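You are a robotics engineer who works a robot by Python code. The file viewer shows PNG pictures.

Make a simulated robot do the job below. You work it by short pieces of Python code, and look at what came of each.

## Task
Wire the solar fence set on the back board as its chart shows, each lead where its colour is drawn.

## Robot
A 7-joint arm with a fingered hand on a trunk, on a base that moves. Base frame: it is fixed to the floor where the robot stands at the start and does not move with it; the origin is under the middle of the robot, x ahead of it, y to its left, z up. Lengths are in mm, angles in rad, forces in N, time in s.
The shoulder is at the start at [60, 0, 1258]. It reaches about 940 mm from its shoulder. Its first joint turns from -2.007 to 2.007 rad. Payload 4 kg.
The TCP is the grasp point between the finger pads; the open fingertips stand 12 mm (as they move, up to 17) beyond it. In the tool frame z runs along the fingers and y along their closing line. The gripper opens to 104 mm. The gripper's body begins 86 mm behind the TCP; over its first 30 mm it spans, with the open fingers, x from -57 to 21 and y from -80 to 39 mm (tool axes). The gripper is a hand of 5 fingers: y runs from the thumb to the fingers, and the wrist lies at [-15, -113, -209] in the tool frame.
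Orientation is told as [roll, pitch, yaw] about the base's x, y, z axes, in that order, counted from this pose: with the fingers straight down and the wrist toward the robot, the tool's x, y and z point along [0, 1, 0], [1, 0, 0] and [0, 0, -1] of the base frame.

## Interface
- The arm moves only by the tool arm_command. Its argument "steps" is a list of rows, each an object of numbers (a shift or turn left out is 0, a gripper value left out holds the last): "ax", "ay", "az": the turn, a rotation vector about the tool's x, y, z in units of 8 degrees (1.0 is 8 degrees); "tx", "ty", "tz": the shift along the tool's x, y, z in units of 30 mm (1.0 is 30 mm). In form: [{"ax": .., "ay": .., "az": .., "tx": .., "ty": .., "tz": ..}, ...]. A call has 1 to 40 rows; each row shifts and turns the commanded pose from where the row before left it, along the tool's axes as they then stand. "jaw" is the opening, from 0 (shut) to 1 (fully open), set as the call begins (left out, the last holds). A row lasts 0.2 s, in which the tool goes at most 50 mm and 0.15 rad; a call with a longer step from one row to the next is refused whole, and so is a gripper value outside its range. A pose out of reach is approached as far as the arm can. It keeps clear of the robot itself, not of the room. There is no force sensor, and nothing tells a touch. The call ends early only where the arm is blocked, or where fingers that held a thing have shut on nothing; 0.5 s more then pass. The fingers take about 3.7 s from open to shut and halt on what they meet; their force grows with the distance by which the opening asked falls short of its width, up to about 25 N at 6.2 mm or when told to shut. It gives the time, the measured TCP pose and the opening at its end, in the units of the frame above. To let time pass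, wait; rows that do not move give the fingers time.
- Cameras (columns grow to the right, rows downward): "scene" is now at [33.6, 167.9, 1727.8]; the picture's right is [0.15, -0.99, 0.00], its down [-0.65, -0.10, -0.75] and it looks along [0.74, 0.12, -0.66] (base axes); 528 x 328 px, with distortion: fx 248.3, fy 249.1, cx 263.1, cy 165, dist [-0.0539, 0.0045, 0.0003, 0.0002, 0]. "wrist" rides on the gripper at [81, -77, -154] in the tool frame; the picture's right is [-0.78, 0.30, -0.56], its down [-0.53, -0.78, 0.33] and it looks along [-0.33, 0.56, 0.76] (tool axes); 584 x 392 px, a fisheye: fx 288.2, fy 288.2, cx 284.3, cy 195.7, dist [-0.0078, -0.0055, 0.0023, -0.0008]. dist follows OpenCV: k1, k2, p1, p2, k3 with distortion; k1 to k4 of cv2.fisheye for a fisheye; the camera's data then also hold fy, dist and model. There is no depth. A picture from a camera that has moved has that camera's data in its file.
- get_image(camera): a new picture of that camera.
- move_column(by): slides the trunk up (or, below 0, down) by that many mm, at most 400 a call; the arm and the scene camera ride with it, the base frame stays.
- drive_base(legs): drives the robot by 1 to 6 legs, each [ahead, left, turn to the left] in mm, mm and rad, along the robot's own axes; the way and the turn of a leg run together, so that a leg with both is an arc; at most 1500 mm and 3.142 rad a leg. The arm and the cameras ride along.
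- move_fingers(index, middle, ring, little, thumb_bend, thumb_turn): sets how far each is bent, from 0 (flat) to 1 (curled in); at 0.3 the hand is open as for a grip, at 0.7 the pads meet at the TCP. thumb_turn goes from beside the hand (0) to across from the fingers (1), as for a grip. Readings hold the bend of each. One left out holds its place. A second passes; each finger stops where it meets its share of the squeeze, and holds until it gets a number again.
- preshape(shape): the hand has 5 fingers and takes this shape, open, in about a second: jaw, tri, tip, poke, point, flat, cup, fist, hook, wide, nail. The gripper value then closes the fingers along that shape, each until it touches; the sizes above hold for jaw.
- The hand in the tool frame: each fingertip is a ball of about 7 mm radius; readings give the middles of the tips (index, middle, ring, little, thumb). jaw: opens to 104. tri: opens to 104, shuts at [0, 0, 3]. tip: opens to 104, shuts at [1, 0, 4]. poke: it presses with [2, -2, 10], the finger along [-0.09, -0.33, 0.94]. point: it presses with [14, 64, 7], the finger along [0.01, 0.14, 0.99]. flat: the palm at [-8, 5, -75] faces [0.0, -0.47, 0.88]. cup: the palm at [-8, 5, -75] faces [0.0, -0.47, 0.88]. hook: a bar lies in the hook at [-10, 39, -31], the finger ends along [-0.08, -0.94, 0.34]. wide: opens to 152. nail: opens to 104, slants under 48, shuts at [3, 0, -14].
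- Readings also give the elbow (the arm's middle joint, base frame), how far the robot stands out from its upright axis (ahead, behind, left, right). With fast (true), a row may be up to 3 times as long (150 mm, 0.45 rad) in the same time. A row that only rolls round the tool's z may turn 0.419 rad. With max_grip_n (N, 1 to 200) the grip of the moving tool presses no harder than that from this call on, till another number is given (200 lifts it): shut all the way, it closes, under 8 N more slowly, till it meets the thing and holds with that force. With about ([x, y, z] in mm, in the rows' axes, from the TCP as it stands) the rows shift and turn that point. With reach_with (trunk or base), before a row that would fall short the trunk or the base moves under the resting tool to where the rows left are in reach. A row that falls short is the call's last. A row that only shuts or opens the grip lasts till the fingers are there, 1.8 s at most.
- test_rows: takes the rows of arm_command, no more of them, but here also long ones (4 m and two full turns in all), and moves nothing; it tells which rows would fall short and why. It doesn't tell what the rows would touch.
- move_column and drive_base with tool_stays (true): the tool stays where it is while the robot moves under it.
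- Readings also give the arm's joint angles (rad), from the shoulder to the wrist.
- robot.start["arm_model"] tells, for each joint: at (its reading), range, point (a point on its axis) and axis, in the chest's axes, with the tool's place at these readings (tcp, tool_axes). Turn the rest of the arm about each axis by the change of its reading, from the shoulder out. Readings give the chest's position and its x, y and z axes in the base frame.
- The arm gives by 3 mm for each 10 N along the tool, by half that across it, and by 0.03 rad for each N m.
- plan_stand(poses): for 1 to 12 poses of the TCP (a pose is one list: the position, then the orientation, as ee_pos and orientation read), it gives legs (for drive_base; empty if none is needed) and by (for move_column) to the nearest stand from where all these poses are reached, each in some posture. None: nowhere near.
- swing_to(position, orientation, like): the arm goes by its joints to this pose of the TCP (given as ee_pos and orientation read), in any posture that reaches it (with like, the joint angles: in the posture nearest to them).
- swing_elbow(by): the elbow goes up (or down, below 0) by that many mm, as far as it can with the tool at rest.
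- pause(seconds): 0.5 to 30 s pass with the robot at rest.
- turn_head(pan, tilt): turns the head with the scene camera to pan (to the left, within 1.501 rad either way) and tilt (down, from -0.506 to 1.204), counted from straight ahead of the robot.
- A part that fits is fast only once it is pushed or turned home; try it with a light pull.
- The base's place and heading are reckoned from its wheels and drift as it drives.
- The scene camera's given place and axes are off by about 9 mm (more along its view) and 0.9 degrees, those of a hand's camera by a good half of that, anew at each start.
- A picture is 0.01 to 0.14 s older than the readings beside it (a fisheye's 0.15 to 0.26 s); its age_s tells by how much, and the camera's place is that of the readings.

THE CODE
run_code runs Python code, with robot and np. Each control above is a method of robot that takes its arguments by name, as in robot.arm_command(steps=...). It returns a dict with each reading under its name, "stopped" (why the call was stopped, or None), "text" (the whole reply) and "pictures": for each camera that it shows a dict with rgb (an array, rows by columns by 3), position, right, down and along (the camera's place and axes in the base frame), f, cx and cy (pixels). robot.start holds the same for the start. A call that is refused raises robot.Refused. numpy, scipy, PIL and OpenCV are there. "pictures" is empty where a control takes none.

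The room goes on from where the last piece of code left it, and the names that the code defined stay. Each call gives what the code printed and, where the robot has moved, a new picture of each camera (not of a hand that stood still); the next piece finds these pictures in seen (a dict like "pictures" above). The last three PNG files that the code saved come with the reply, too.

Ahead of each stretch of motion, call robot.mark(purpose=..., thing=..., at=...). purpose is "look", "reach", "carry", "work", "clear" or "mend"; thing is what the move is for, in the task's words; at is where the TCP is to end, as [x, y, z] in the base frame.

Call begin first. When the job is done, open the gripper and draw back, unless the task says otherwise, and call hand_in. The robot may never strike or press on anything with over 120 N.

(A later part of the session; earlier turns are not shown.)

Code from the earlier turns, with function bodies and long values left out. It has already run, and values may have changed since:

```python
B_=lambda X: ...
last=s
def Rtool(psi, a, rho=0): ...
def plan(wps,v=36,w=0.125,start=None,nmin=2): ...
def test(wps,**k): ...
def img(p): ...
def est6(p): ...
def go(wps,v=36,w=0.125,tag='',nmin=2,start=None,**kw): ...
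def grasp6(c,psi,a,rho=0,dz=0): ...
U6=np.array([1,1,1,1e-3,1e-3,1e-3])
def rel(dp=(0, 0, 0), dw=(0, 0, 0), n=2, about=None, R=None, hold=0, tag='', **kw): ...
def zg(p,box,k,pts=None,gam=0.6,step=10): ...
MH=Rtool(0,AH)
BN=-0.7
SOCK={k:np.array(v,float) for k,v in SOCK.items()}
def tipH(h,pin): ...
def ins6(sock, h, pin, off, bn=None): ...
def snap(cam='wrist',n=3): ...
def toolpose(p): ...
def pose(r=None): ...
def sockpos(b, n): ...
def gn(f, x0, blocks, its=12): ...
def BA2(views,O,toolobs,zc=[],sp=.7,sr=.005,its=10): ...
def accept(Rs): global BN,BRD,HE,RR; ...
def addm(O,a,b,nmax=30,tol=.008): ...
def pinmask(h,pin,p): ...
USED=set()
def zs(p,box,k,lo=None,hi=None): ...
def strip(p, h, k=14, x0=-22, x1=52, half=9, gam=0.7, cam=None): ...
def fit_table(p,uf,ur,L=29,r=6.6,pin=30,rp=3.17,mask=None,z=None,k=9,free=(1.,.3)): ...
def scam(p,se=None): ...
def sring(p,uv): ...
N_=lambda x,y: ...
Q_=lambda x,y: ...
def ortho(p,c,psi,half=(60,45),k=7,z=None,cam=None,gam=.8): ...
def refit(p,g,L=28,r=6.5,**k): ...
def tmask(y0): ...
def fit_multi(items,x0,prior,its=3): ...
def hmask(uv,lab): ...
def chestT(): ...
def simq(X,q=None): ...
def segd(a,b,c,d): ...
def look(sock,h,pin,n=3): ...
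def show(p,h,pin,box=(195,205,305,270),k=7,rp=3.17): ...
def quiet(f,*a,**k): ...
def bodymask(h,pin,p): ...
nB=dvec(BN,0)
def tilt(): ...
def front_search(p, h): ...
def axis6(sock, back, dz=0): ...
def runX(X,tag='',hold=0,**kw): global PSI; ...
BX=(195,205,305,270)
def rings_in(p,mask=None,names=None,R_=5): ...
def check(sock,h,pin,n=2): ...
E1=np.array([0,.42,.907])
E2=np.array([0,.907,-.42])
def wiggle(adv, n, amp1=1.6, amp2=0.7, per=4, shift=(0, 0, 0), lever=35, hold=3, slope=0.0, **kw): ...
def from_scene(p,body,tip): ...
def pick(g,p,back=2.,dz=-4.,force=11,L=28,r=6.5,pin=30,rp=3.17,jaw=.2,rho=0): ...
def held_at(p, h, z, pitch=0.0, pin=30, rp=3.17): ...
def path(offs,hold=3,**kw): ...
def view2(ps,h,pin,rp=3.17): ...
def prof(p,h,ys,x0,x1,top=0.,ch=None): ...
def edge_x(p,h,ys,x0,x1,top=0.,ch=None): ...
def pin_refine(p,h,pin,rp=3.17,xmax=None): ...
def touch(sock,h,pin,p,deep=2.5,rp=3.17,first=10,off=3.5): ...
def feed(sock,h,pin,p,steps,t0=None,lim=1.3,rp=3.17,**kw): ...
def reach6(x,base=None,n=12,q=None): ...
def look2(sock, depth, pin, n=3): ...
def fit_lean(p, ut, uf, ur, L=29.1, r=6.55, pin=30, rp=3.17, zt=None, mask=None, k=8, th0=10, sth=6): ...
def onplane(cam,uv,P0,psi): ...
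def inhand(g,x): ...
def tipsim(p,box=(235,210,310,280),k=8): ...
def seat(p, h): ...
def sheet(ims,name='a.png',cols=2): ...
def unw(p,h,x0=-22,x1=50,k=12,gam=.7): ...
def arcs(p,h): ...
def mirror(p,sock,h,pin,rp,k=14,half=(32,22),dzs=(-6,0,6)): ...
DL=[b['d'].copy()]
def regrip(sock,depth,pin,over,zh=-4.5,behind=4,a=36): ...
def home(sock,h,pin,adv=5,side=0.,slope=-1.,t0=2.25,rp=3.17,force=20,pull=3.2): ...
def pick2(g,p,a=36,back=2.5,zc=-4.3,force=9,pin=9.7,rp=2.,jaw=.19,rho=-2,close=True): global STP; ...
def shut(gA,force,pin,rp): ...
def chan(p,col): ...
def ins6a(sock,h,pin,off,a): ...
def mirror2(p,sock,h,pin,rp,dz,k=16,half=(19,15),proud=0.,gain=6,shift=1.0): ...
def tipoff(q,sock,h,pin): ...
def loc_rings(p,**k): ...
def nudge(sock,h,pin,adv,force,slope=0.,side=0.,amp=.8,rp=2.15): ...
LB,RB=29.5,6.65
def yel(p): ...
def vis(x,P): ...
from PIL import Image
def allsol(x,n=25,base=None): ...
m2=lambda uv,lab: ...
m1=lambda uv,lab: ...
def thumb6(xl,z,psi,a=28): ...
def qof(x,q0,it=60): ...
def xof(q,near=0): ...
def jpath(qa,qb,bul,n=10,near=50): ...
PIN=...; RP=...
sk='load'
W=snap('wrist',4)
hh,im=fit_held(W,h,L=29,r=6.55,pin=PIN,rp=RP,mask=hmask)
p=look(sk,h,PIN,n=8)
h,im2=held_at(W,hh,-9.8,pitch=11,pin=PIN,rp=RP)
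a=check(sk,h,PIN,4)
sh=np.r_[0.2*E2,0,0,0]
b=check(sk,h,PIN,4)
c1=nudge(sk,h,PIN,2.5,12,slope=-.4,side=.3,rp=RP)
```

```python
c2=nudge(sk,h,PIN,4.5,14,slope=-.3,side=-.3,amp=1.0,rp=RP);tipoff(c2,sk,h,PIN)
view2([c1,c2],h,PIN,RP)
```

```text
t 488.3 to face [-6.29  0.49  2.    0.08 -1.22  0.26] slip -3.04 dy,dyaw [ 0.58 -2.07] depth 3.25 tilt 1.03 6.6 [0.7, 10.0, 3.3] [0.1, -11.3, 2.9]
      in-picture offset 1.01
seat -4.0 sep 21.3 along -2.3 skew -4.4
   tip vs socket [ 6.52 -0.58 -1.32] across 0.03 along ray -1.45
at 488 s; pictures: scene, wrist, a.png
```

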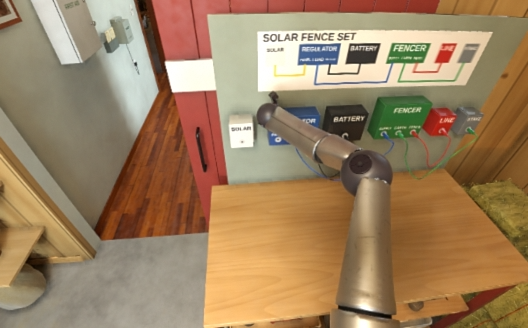

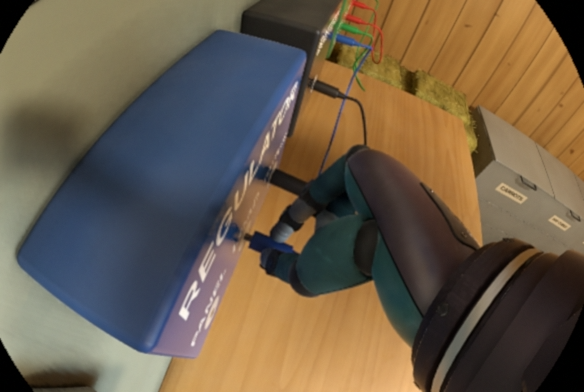

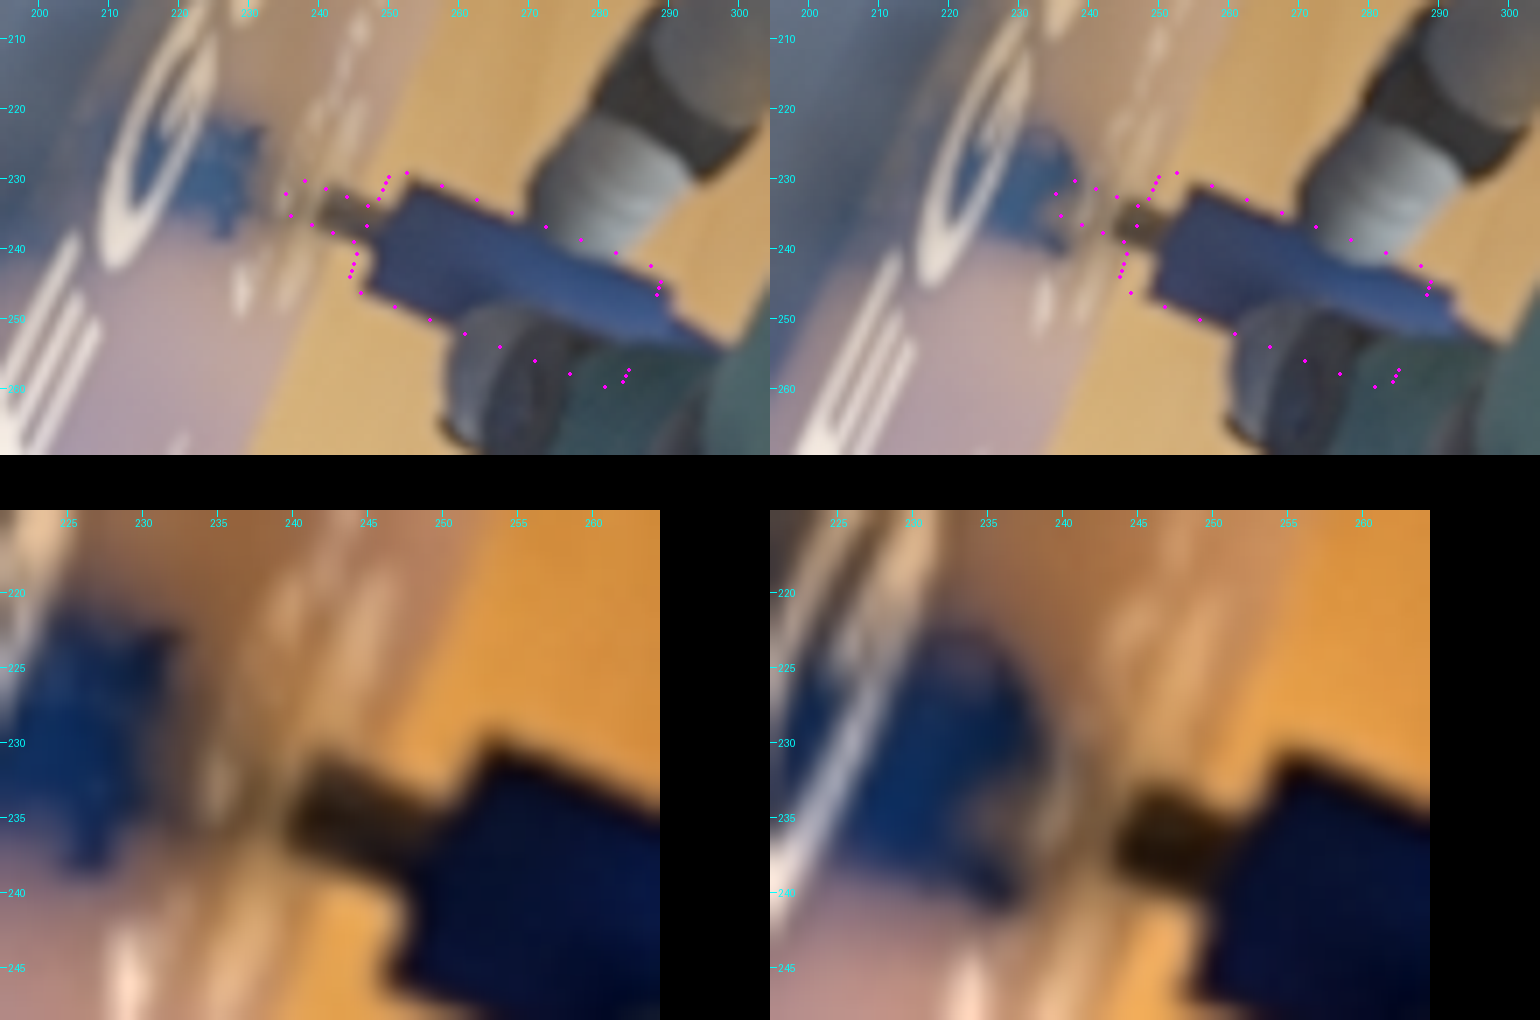

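```python
c3=nudge(sk,h,PIN,4.0,15,slope=1.2,side=.4,amp=1.0,rp=RP);tipoff(c3,sk,h,PIN)
view2([c2,c3],h,PIN,RP)
```

```text
t 489.7 to face [-12.29   0.64  -1.49   0.16  -1.38   0.11] slip -9.02 dy,dyaw [ 2.67 -3.13] depth 3.28 tilt 1.47 8.0 [1.9, 6.9, 3.3] [-0.1, -5.0, 0.8]
      in-picture offset 1.34
seat -9.9 sep 12.3 along 4.1 skew -16.9
   tip vs socket [12.55 -0.75  2.25] across -1.63 along ray 1.73
at 490 s; pictures: scene, wrist, a.png
```

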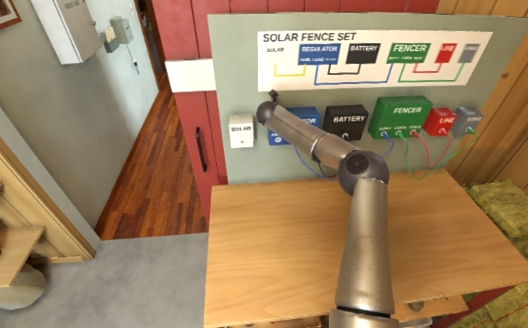

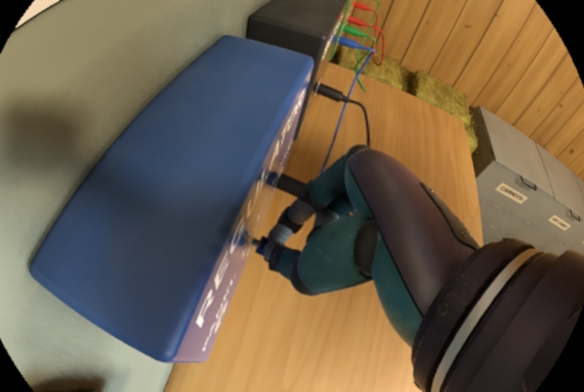

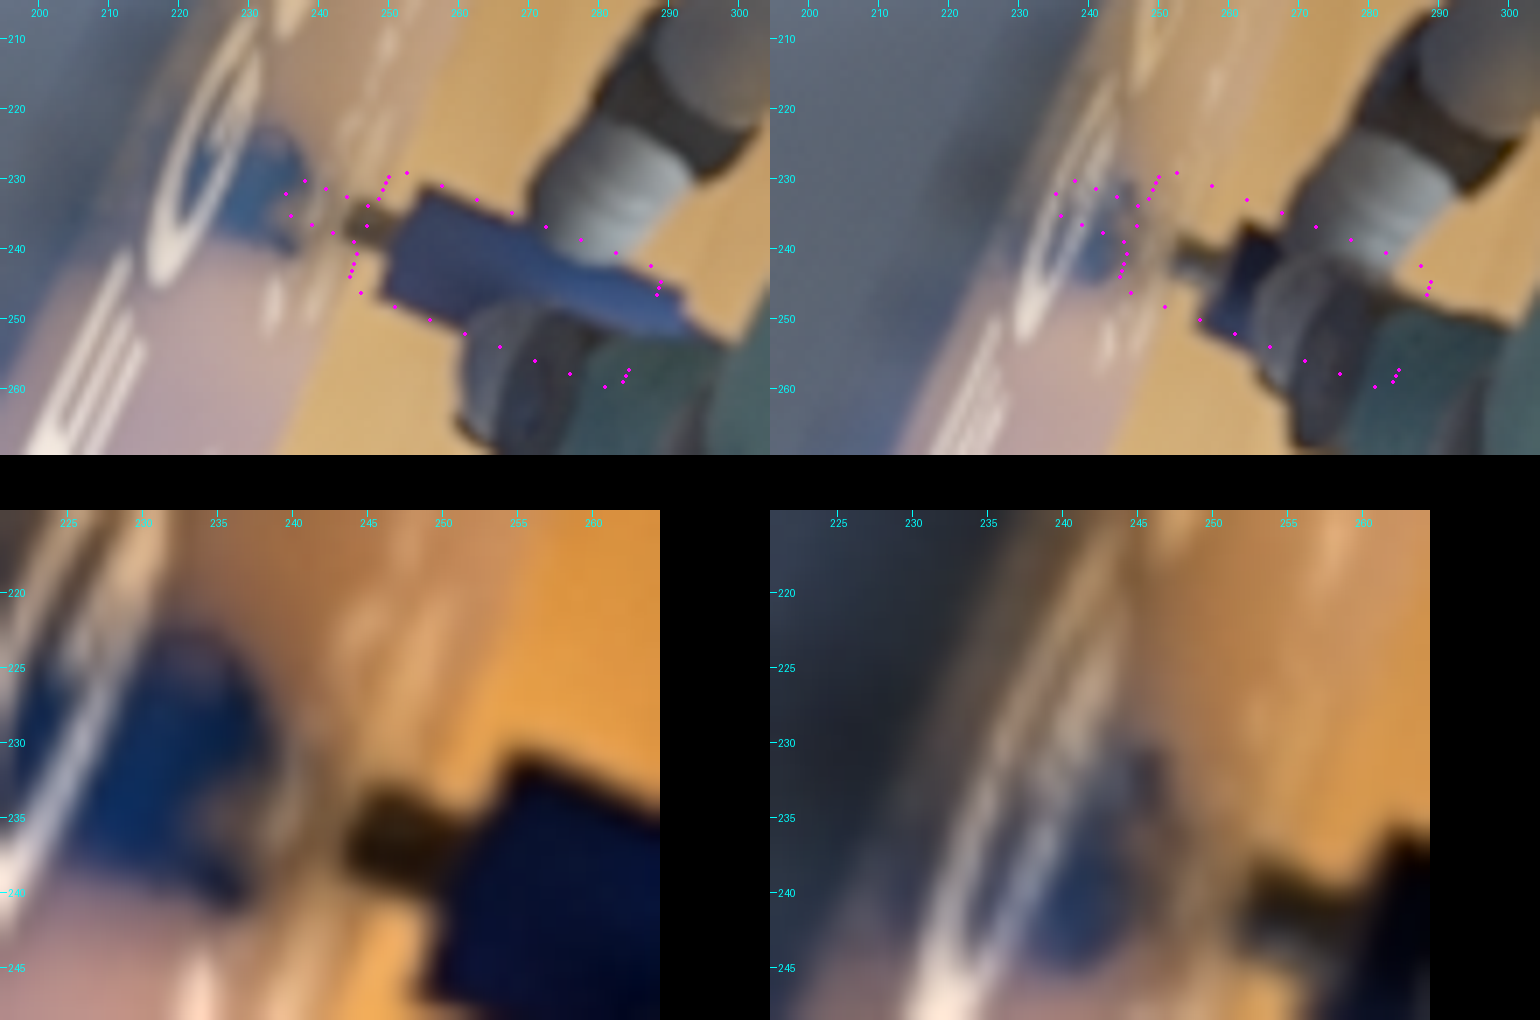

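```python
depth=3.8
tg=grasp6(SOCK[sk]-(PIN-depth+LB/2+4)*nB,BN,33,dz=3.6-2.7)
robot.mark(purpose='mend',thing='blue plug in LOAD: deeper grip to push it home',at=B_(tg[:3]).round().tolist())
quiet(rel,[0,0,0],n=1,hold=2,jaw=.18)
q=snap('wrist',2);q['d']=DL[0].copy();print(last['stopped'],last['fingertips'][::4],tilt(),est6(q))
sheet([zg(q,(200,200,320,285),8)])
```

```text
None [[-0.2, 17.2, 3.9], [0.2, -18.1, 3.6]] 2.3040725188967657 [1062.212  233.635 1167.144   -0.065   26.264   -0.044]
at 491 s; pictures: scene, wrist, a.png
```

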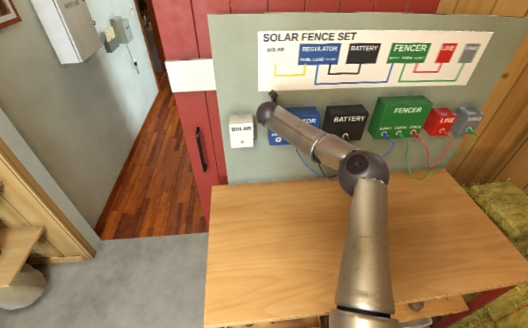

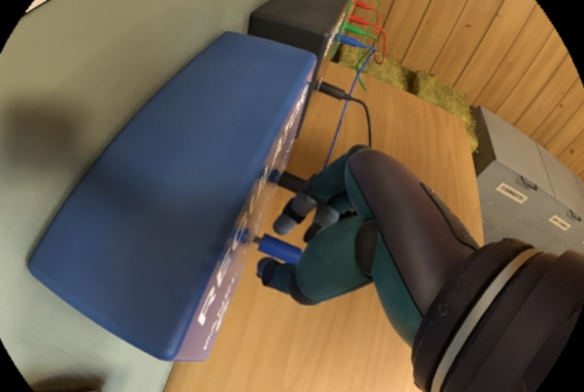

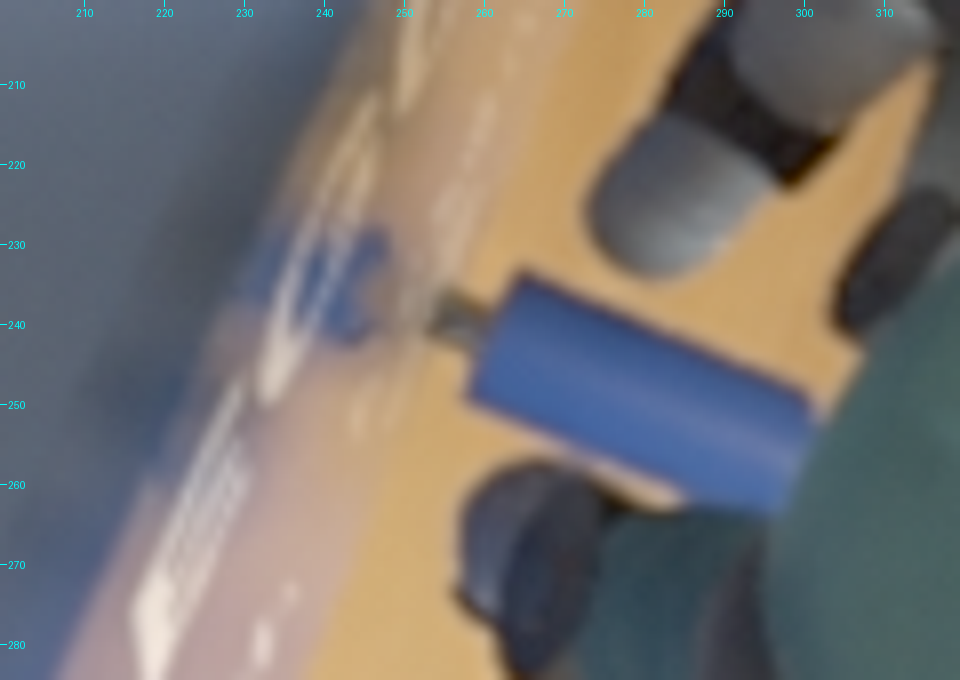

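```python
quiet(go,[tg],v=6,start=est6(q),hold=3)
q2,h2,im=look2(sk,depth,PIN,4)
print(h2);seat(q2,h2)
sheet([im,tipsim(q2,(205,205,315,280),7)])
```

```text
axis in hand [ 6.91  1.3  -3.2  -0.29  3.01 29.5   6.65] [[-0.2, 17.2, 3.9], [0.2, -18.1, 3.6]] tilt 2.25
held [ 6.5   2.36 -3.25 -3.55  3.02 28.74  6.64] rms 0.18 38 tip [30.87  0.85 -1.97]
depth 3.4
[ 6.505  2.358 -3.252 -3.548  3.016 28.743  6.638]
seat -5.9 sep 35.3 along -4.2 skew -3.3
492.6 [0.61, 0.93, 0.95, 0.96, 0.63, 1.0] 18.4 [[2.1, -17.2, -3.3], [2.3, 18.1, -2.8]]
at 493 s; pictures: scene, wrist, a.png
```

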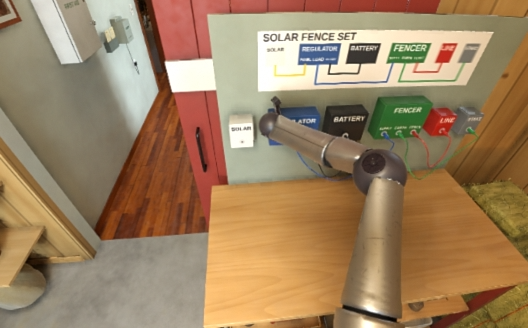

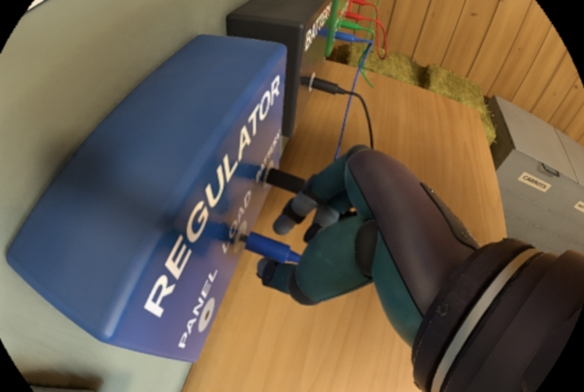

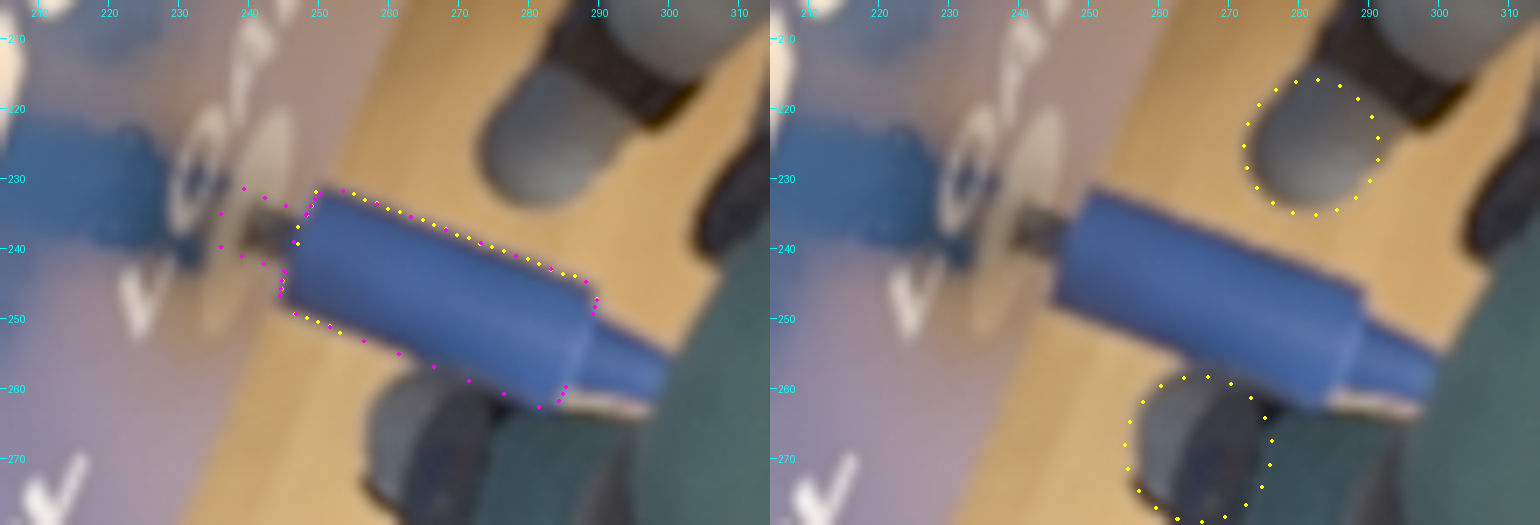

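```python
quiet(rel,[0,.8,-.8],n=1,hold=3,jaw=0.0,max_grip_n=16)
q3,h3,im=look2(sk,3.6,PIN,3);seat(q3,h3)
sheet([im,tipsim(q3,(205,205,315,280),7)])
```

```text
axis in hand [ 6.69  0.32 -3.14 -0.25  3.   29.5   6.65] [[2.8, 10.0, 4.3], [0.4, -11.5, 3.6]] tilt 1.91
held [ 6.65  0.66 -3.17 -1.52  3.01 28.53  6.6 ] rms 0.2 36 tip [31.06  0.01 -1.89]
depth 3.56
seat -1.8 sep 21.6 along -3.0 skew -7.9
494.0 [0.67, 0.97, 0.99, 1.0, 0.66, 1.0] 7.9 [[4.8, -10.0, -1.8], [2.4, 11.5, -2.7]]
at 494 s; pictures: scene, wrist, a.png
```

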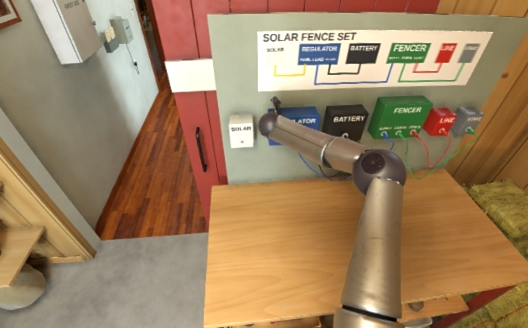

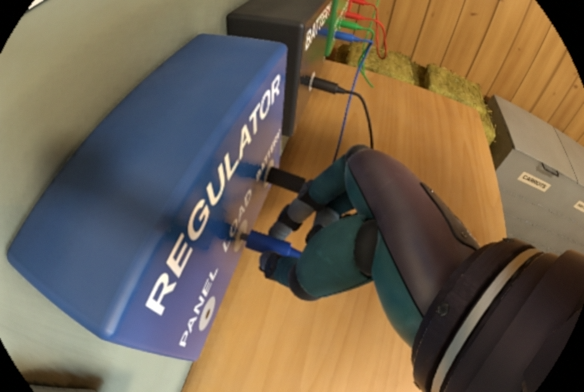

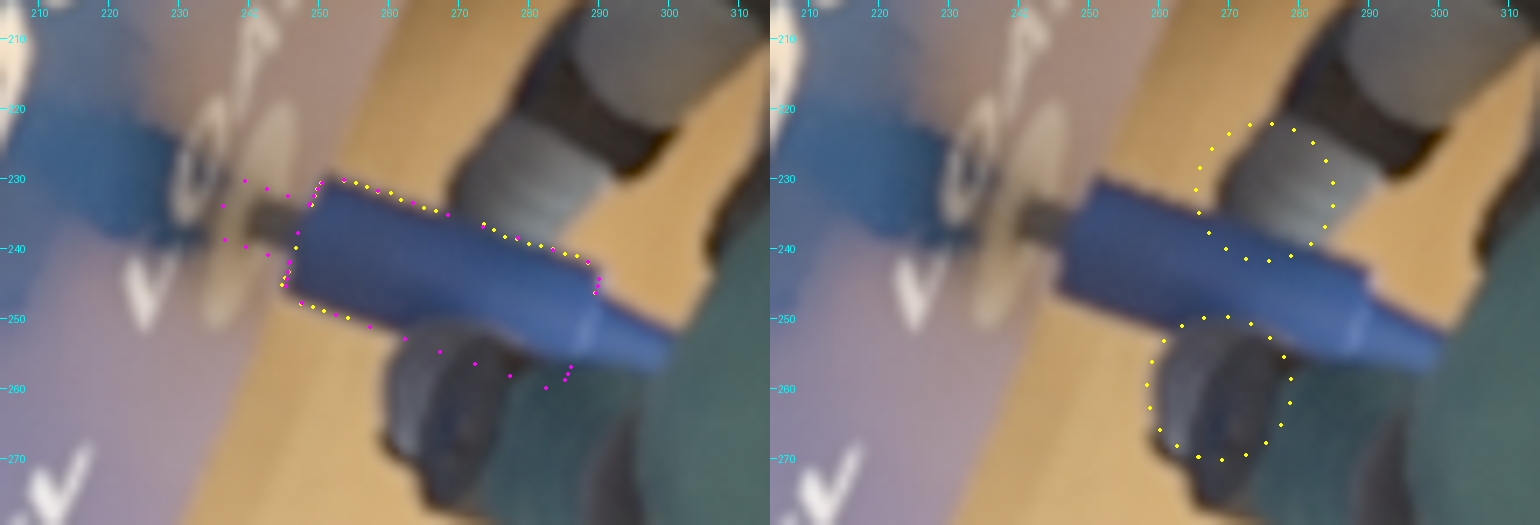

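```python
h=h3.copy()
wiggle(8.5,8,amp1=1.2,amp2=.5,shift=[0,.8,1.0],slope=-.3,hold=2,lever=25,max_grip_n=18);c1=check(sk,h,PIN,3);seat(c1,c1['h']);tipoff(c1,sk,h,PIN)
view2([q3,c1],h,PIN,RP)
```

```text
t 496.1 to face [-5.7  -0.08 -0.53  1.54  0.05  0.18] slip -2.68 dy,dyaw [0.22 0.97] depth 3.03 tilt 0.03 7.0 [1.1, 9.3, 4.1] [-2.0, -12.1, 3.0]
      in-picture offset 0.05
seat 0.2 sep 21.7 along -2.1 skew -9.0
   tip vs socket [ 5.71 -0.75  0.5 ] across -0.89 along ray 0.13
at 496 s; pictures: scene, wrist, a.png
```

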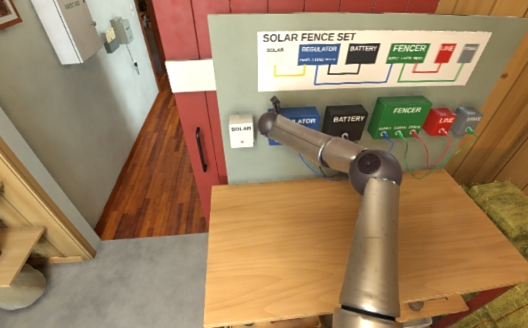

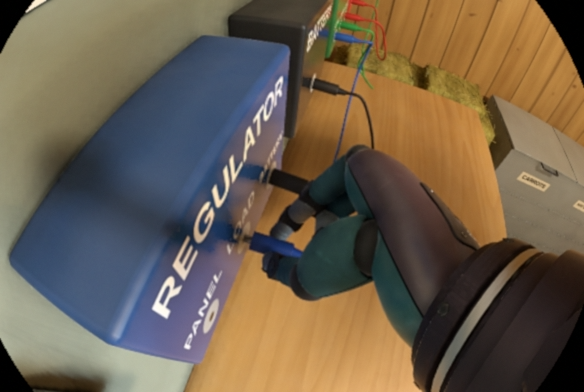

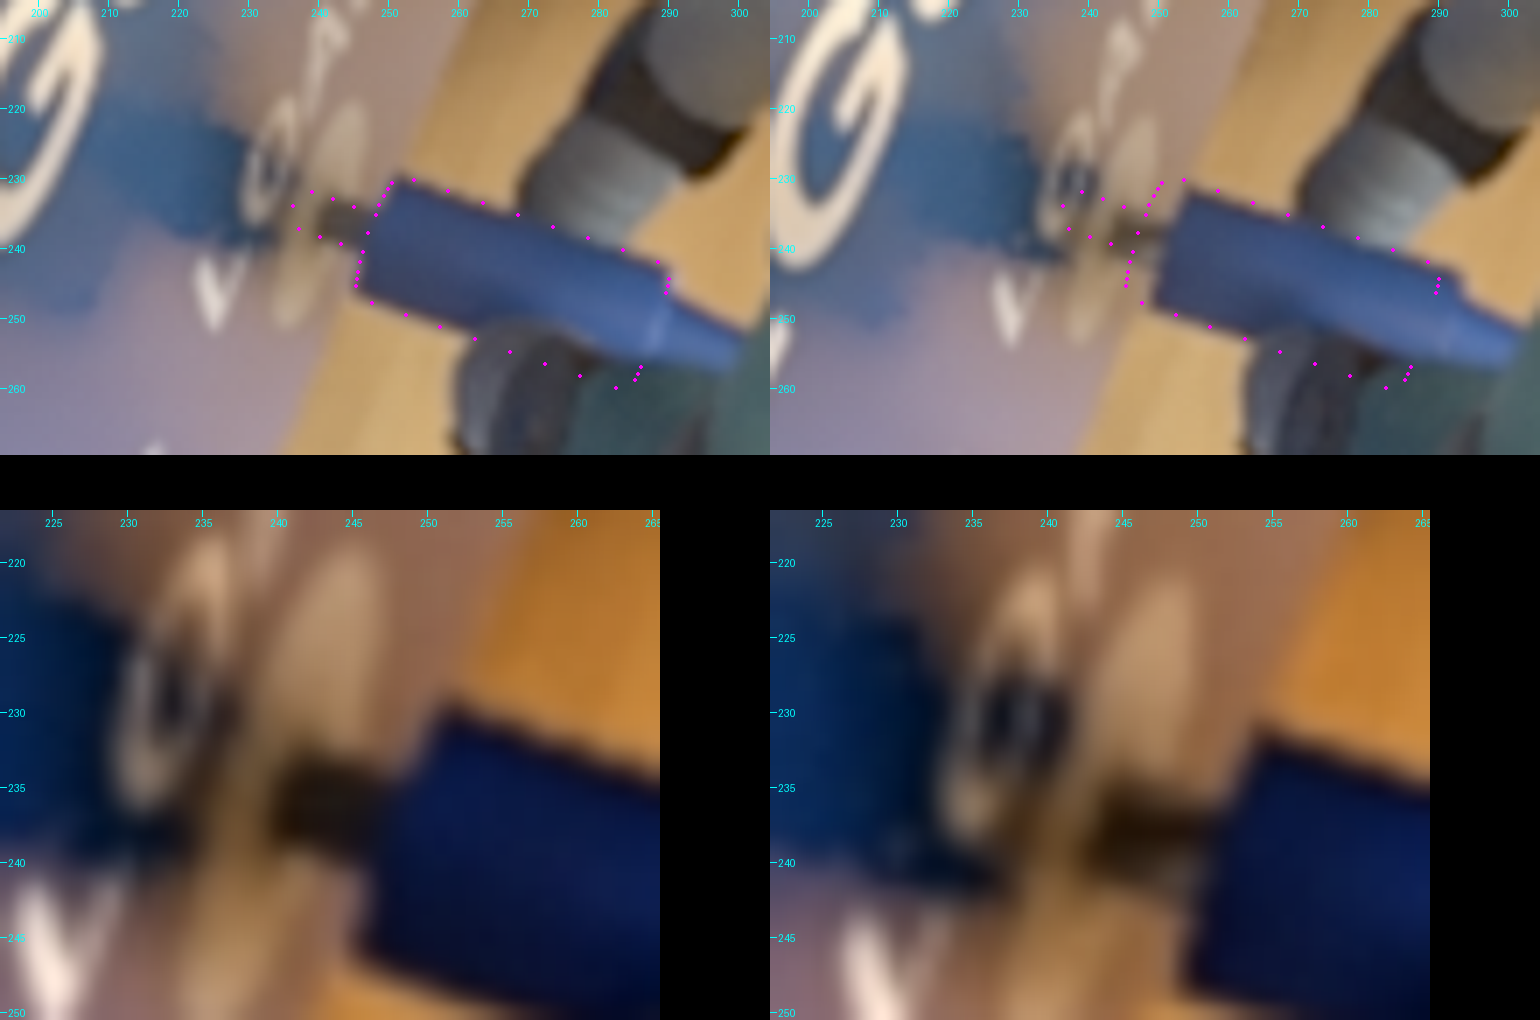

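```python
path([E1*1.2,E1*2.4+E2*.5,E1*3.6+E2*.5,E1*3.0+E2*.5],hold=2)
c2=check(sk,h,PIN,3);seat(c2,c2['h']);tipoff(c2,sk,h,PIN);print(est6(c2),c2['h'])
view2([c1,c2],h,PIN,RP)
```

```text
t 497.4 to face [-3.33 -2.88 -6.29  5.14 -0.29 -4.94] slip -1.0 dy,dyaw [-0.06 -0.51] depth 2.33 tilt 0.92 7.0 [1.1, 9.3, 4.1] [-0.5, -12.8, 3.3]
      in-picture offset -0.08
seat 1.1 sep 22.2 along -3.3 skew -6.6
   tip vs socket [3.3  0.44 6.46] across -2.32 along ray 6.04
[1052.367  231.92  1166.693   -4.041   33.279    4.944] [ 5.679  0.596 -3.224 -2.03   3.018 28.487  6.633]
at 497 s; pictures: scene, wrist, a.png
```

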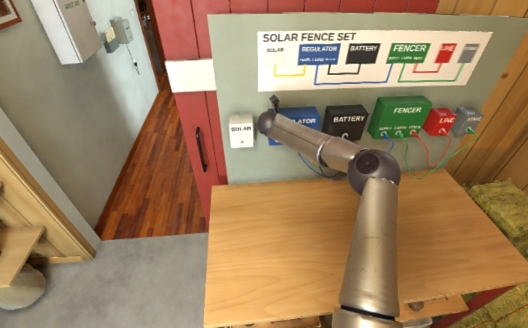

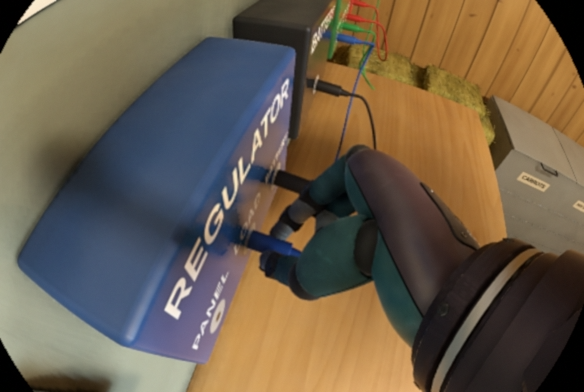

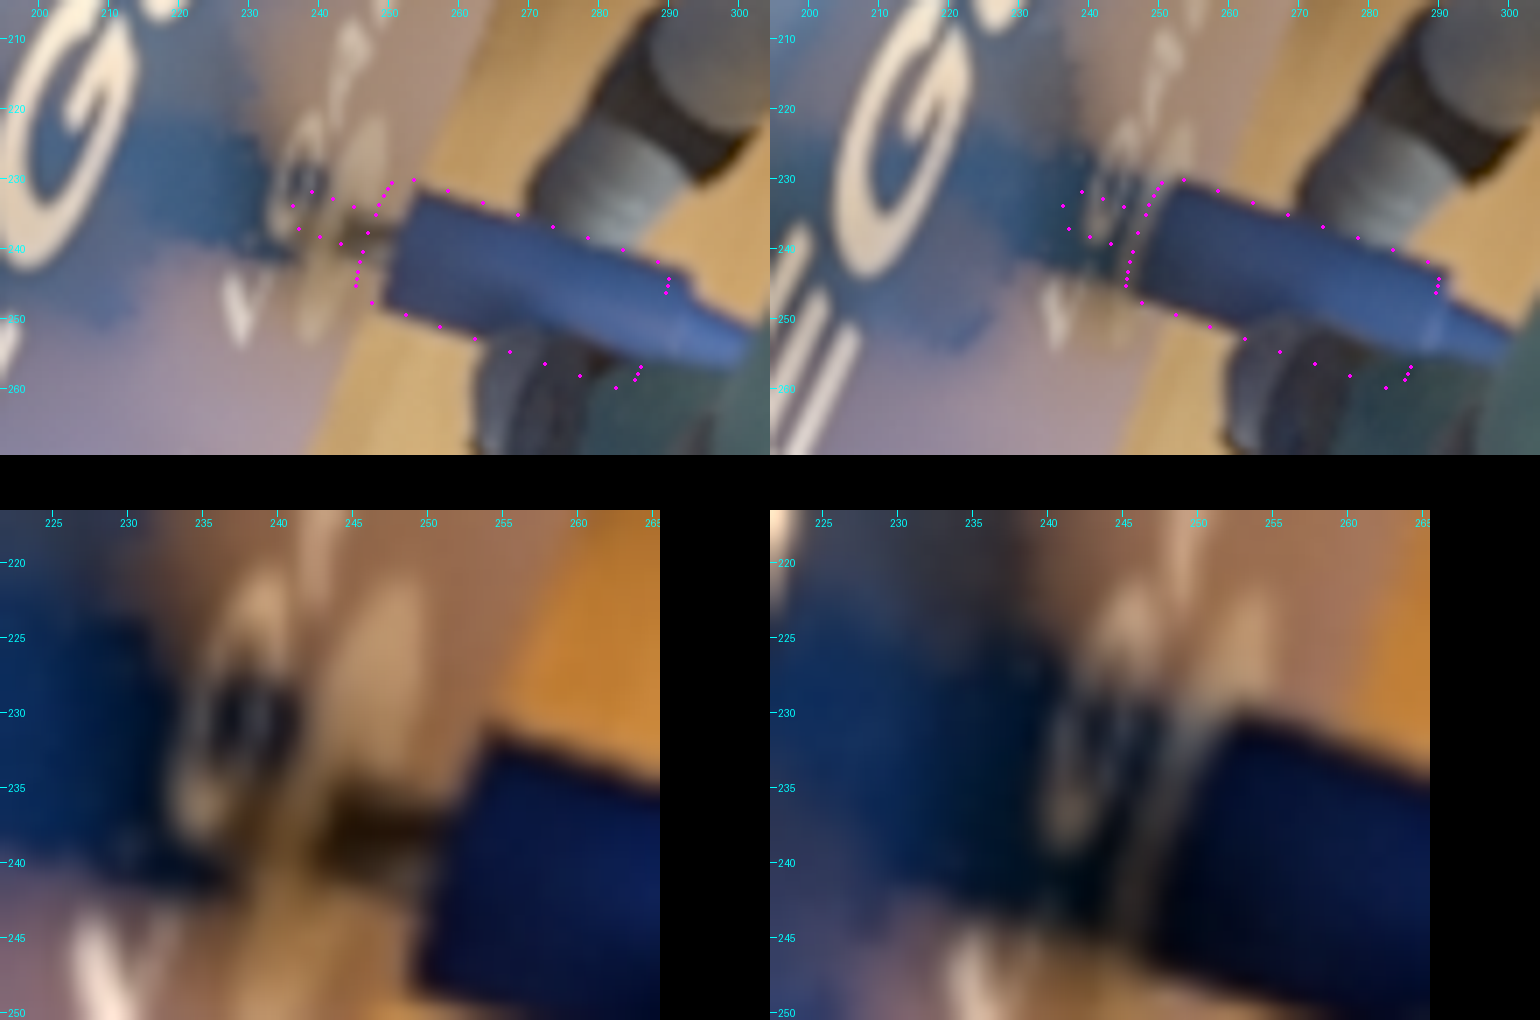

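```python
DL[0]=c1['d'].copy();USED.add('load')
wiggle(4.5,4,amp1=.8,amp2=.4,shift=[0,.7,0],slope=-.3,hold=2,max_grip_n=19);a=check(sk,h,PIN,3)
b=None
if 2.25-tilt()>2.0:
    back=(2.25-tilt())*3.2+4.8;print(back)
    quiet(rel,-nB*back+[0,-1.8,.5],n=3,hold=3);b=check(sk,h,PIN,3)
bx=(230,215,285,260);ps=[p for p in (a,b) if p is not None]
sheet([show(p,h,PIN,box=BX,rp=RP) for p in ps]+[zs(p,bx,14) for p in ps])
```

```text
t 498.7 to face [-9.66 -1.82 -4.81  1.57  0.25  0.  ] slip -1.6 dy,dyaw [-0.05  0.19] depth 8.06 tilt 0.11 7.0 [1.1, 9.3, 4.1] [-0.5, -12.8, 3.3]
      in-picture offset -0.44
11.642116541778723
t 500.1 to face [-6.05 -2.76 -3.9   1.44 -0.19  0.08] slip 1.61 dy,dyaw [-0.19 -3.12] depth 7.66 tilt 3.25 7.0 [1.1, 9.3, 4.1] [3.0, -12.6, 3.1]
      in-picture offset 0.78
at 500 s; pictures: scene, wrist, a.png
```

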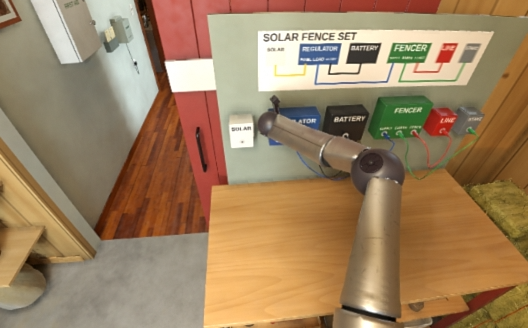

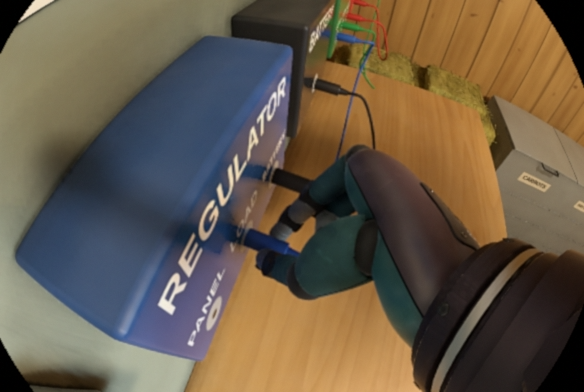

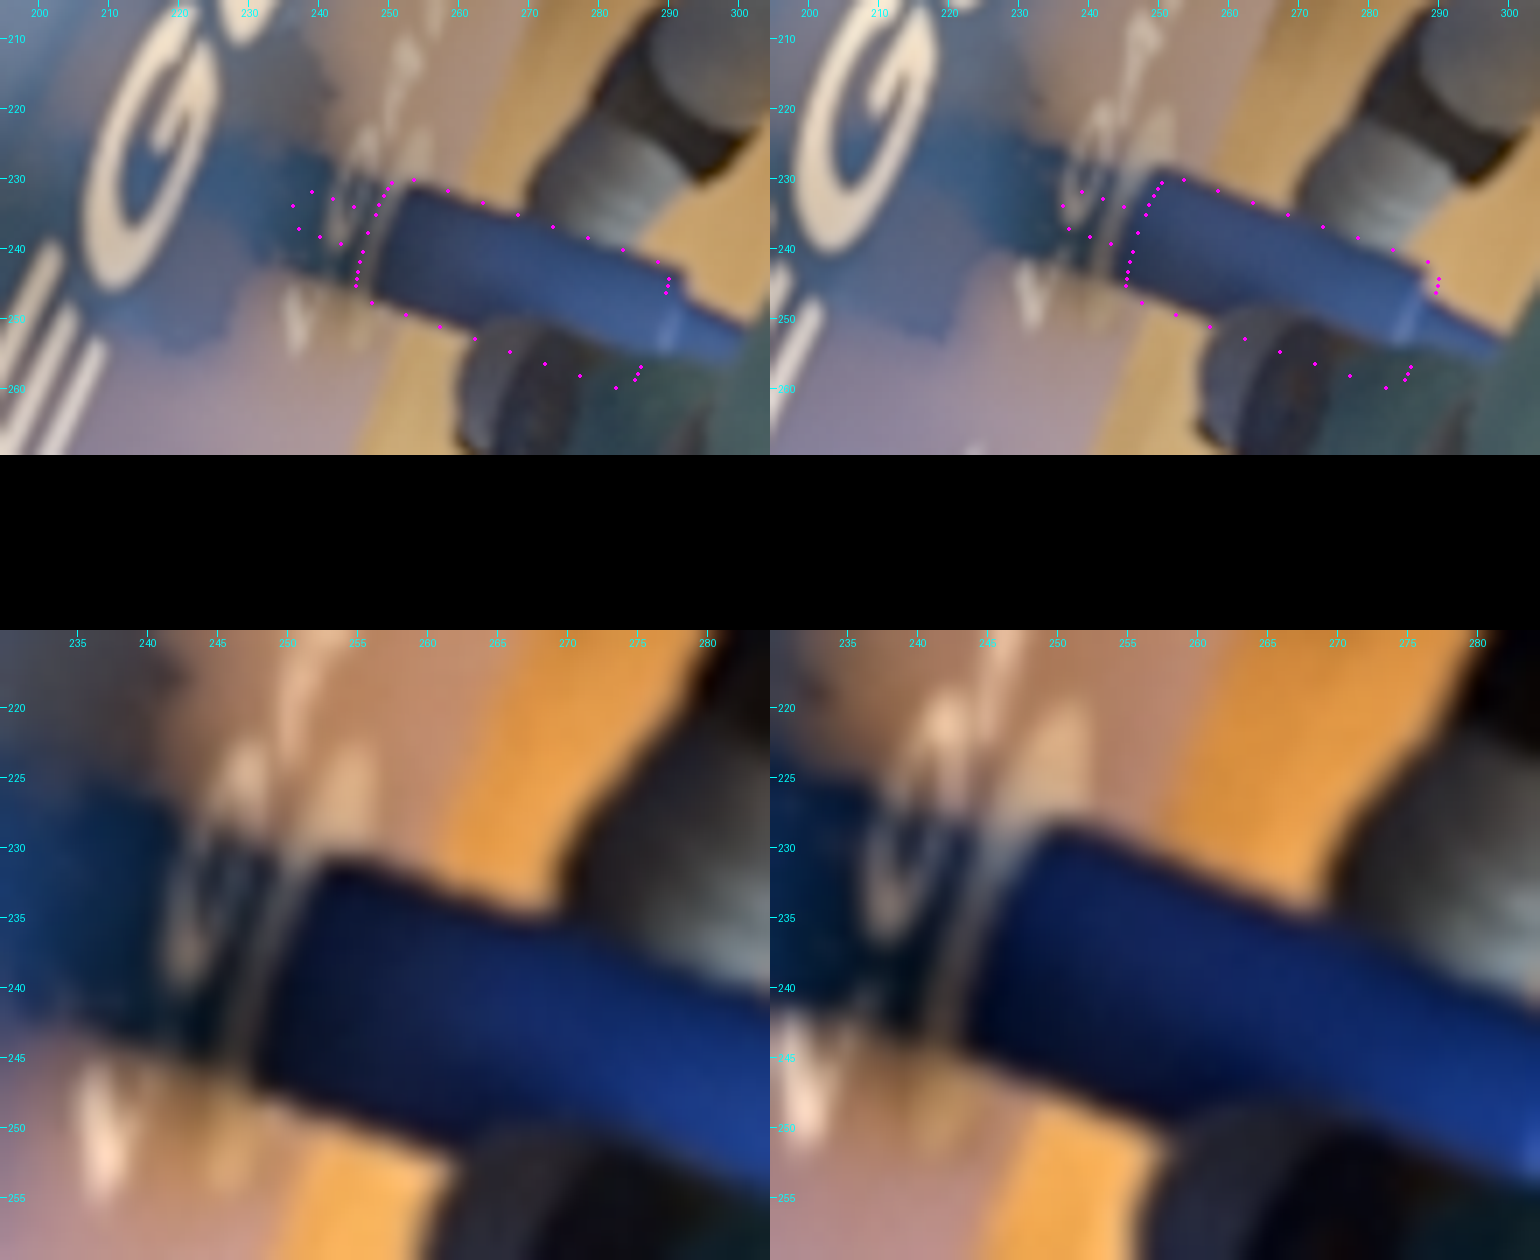

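```python
c0=est6(b);print(c0)
P=np.array([[u,v,0] for u in range(450,1250,50) for v in range(560,800,40)],float)
best=[]
for psi in (0,20,40,60):
  for a_ in (10,25,36):
    for rho in (-30,-15,0,15,30):
        R=Rtool(psi,a_,rho);x=np.r_[np.array([800,720,1300])-R@np.array([81,-77,-154.]),psi,a_,rho]
        best.append((vis(x,P).mean(),x))
best.sort(key=lambda z:-z[0]+.001*np.abs(z[1][3:]-[0,33,0]).sum())
for s_,x in best[:6]: print(round(s_,2),x.round())
xl=best[0][1]
wps=[c0+[-14,0,30,0,0,0],c0+[-80,25,42,2,0,0],xl]
t=test(wps,start=c0);print(simq(plan(wps,start=c0)))
```

```text
[1055.081  231.804 1164.295   -0.343   33.185   -0.083]
0.99 [ 792.  643. 1126.    0.   25.    0.]
1.0 [ 747.  643. 1134.    0.   10.    0.]
1.0 [ 777.  630. 1134.   20.   10.    0.]
0.99 [ 761.  672. 1120.   20.   10.   15.]
1.0 [ 780.  662. 1120.   40.   10.   15.]
0.95 [ 747.  689. 1120.    0.   10.   15.]
18 rows: every row is in reach
fingertips at the last pose, as now bent (base frame): [[304.0, 969.0, 1121.0], [267.0, 960.0, 1174.0], [252.0, 952.0, 1173.0], [240.0, 946.0, 1172.0], [293.0, 988.0, 1122.0]]
(array([-0.417,  1.202,  1.11 ,  1.111,  1.615, -1.939, -0.086]), array([ 325.148,  289.148, 1258.511]), array([ 624.19 ,  420.676, 1384.055]), array([ 689.561,  756.371, 1309.574]))
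at 500 s; pictures: scene, wrist
```

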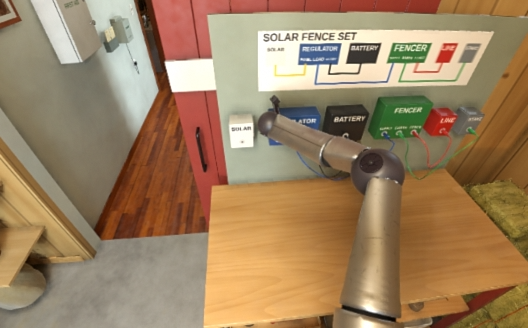

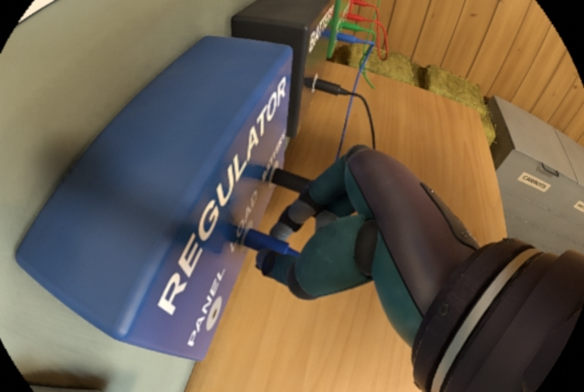

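```python
xl=np.array([800,700,1090,20,18,0.])
wps=[c0+[-14,0,30,0,0,0],c0+[-80,25,42,2,0,0],xl]
t=test(wps,start=c0);print(vis(xl,P).mean())
if 'would fall short' not in t['text']:
    robot.mark(purpose='clear',thing='blue plug in LOAD',at=B_(wps[1][:3]).round().tolist())
    quiet(rel,nB*2.2+[0,-.3,0],n=1,hold=3,jaw=.23);bLoad=b
    q=snap('wrist',3);q['d']=DL[0].copy();print(last['fingertips'][::4],tilt(),est6(q))
    robot.mark(purpose='mend',thing='yellow lead: look for it left of the table',at=B_(xl[:3]).round().tolist())
    if last['finger_gap']>18:
        go(wps,v=36,start=est6(q),hold=3,jaw=.2)
    WL=snap('wrist',6);S=snap('scene',4)
    sheet([zg(q,(200,200,310,280),7),zg(S,(220,90,490,200),4,gam=.8)])
    Image.fromarray((255*(img(WL).clip(0,255)/255)**.7).astype(np.uint8)).resize((1752,1176),Image.LANCZOS).save('w.png')
```

```text
19 rows: every row is in reach
fingertips at the last pose, as now bent (base frame): [[281.0, 1024.0, 1084.0], [254.0, 1008.0, 1141.0], [242.0, 995.0, 1143.0], [233.0, 986.0, 1143.0], [264.0, 1038.0, 1086.0]]
0.9895833333333334
[[1.0, 19.8, 3.5], [1.0, -20.3, 2.6]] 2.248153228549691 [1054.895  230.961 1165.884   -0.526   33.152   -0.073]
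t 506.2 pose [ 795.3  700.7 1085.1   20.1   18.    -0.4] gap 22.6 q [-0.492, 1.251, 1.052, 1.051, 1.557, -1.761, -0.414] elbow [ 619.  450. 1371.] chest [ 266.  297. 1259.]
   err [-4.72  0.73 -4.9   0.06  0.05 -0.4 ] tilt 1.68
at 506 s; pictures: scene, wrist, a.png, w.png
```

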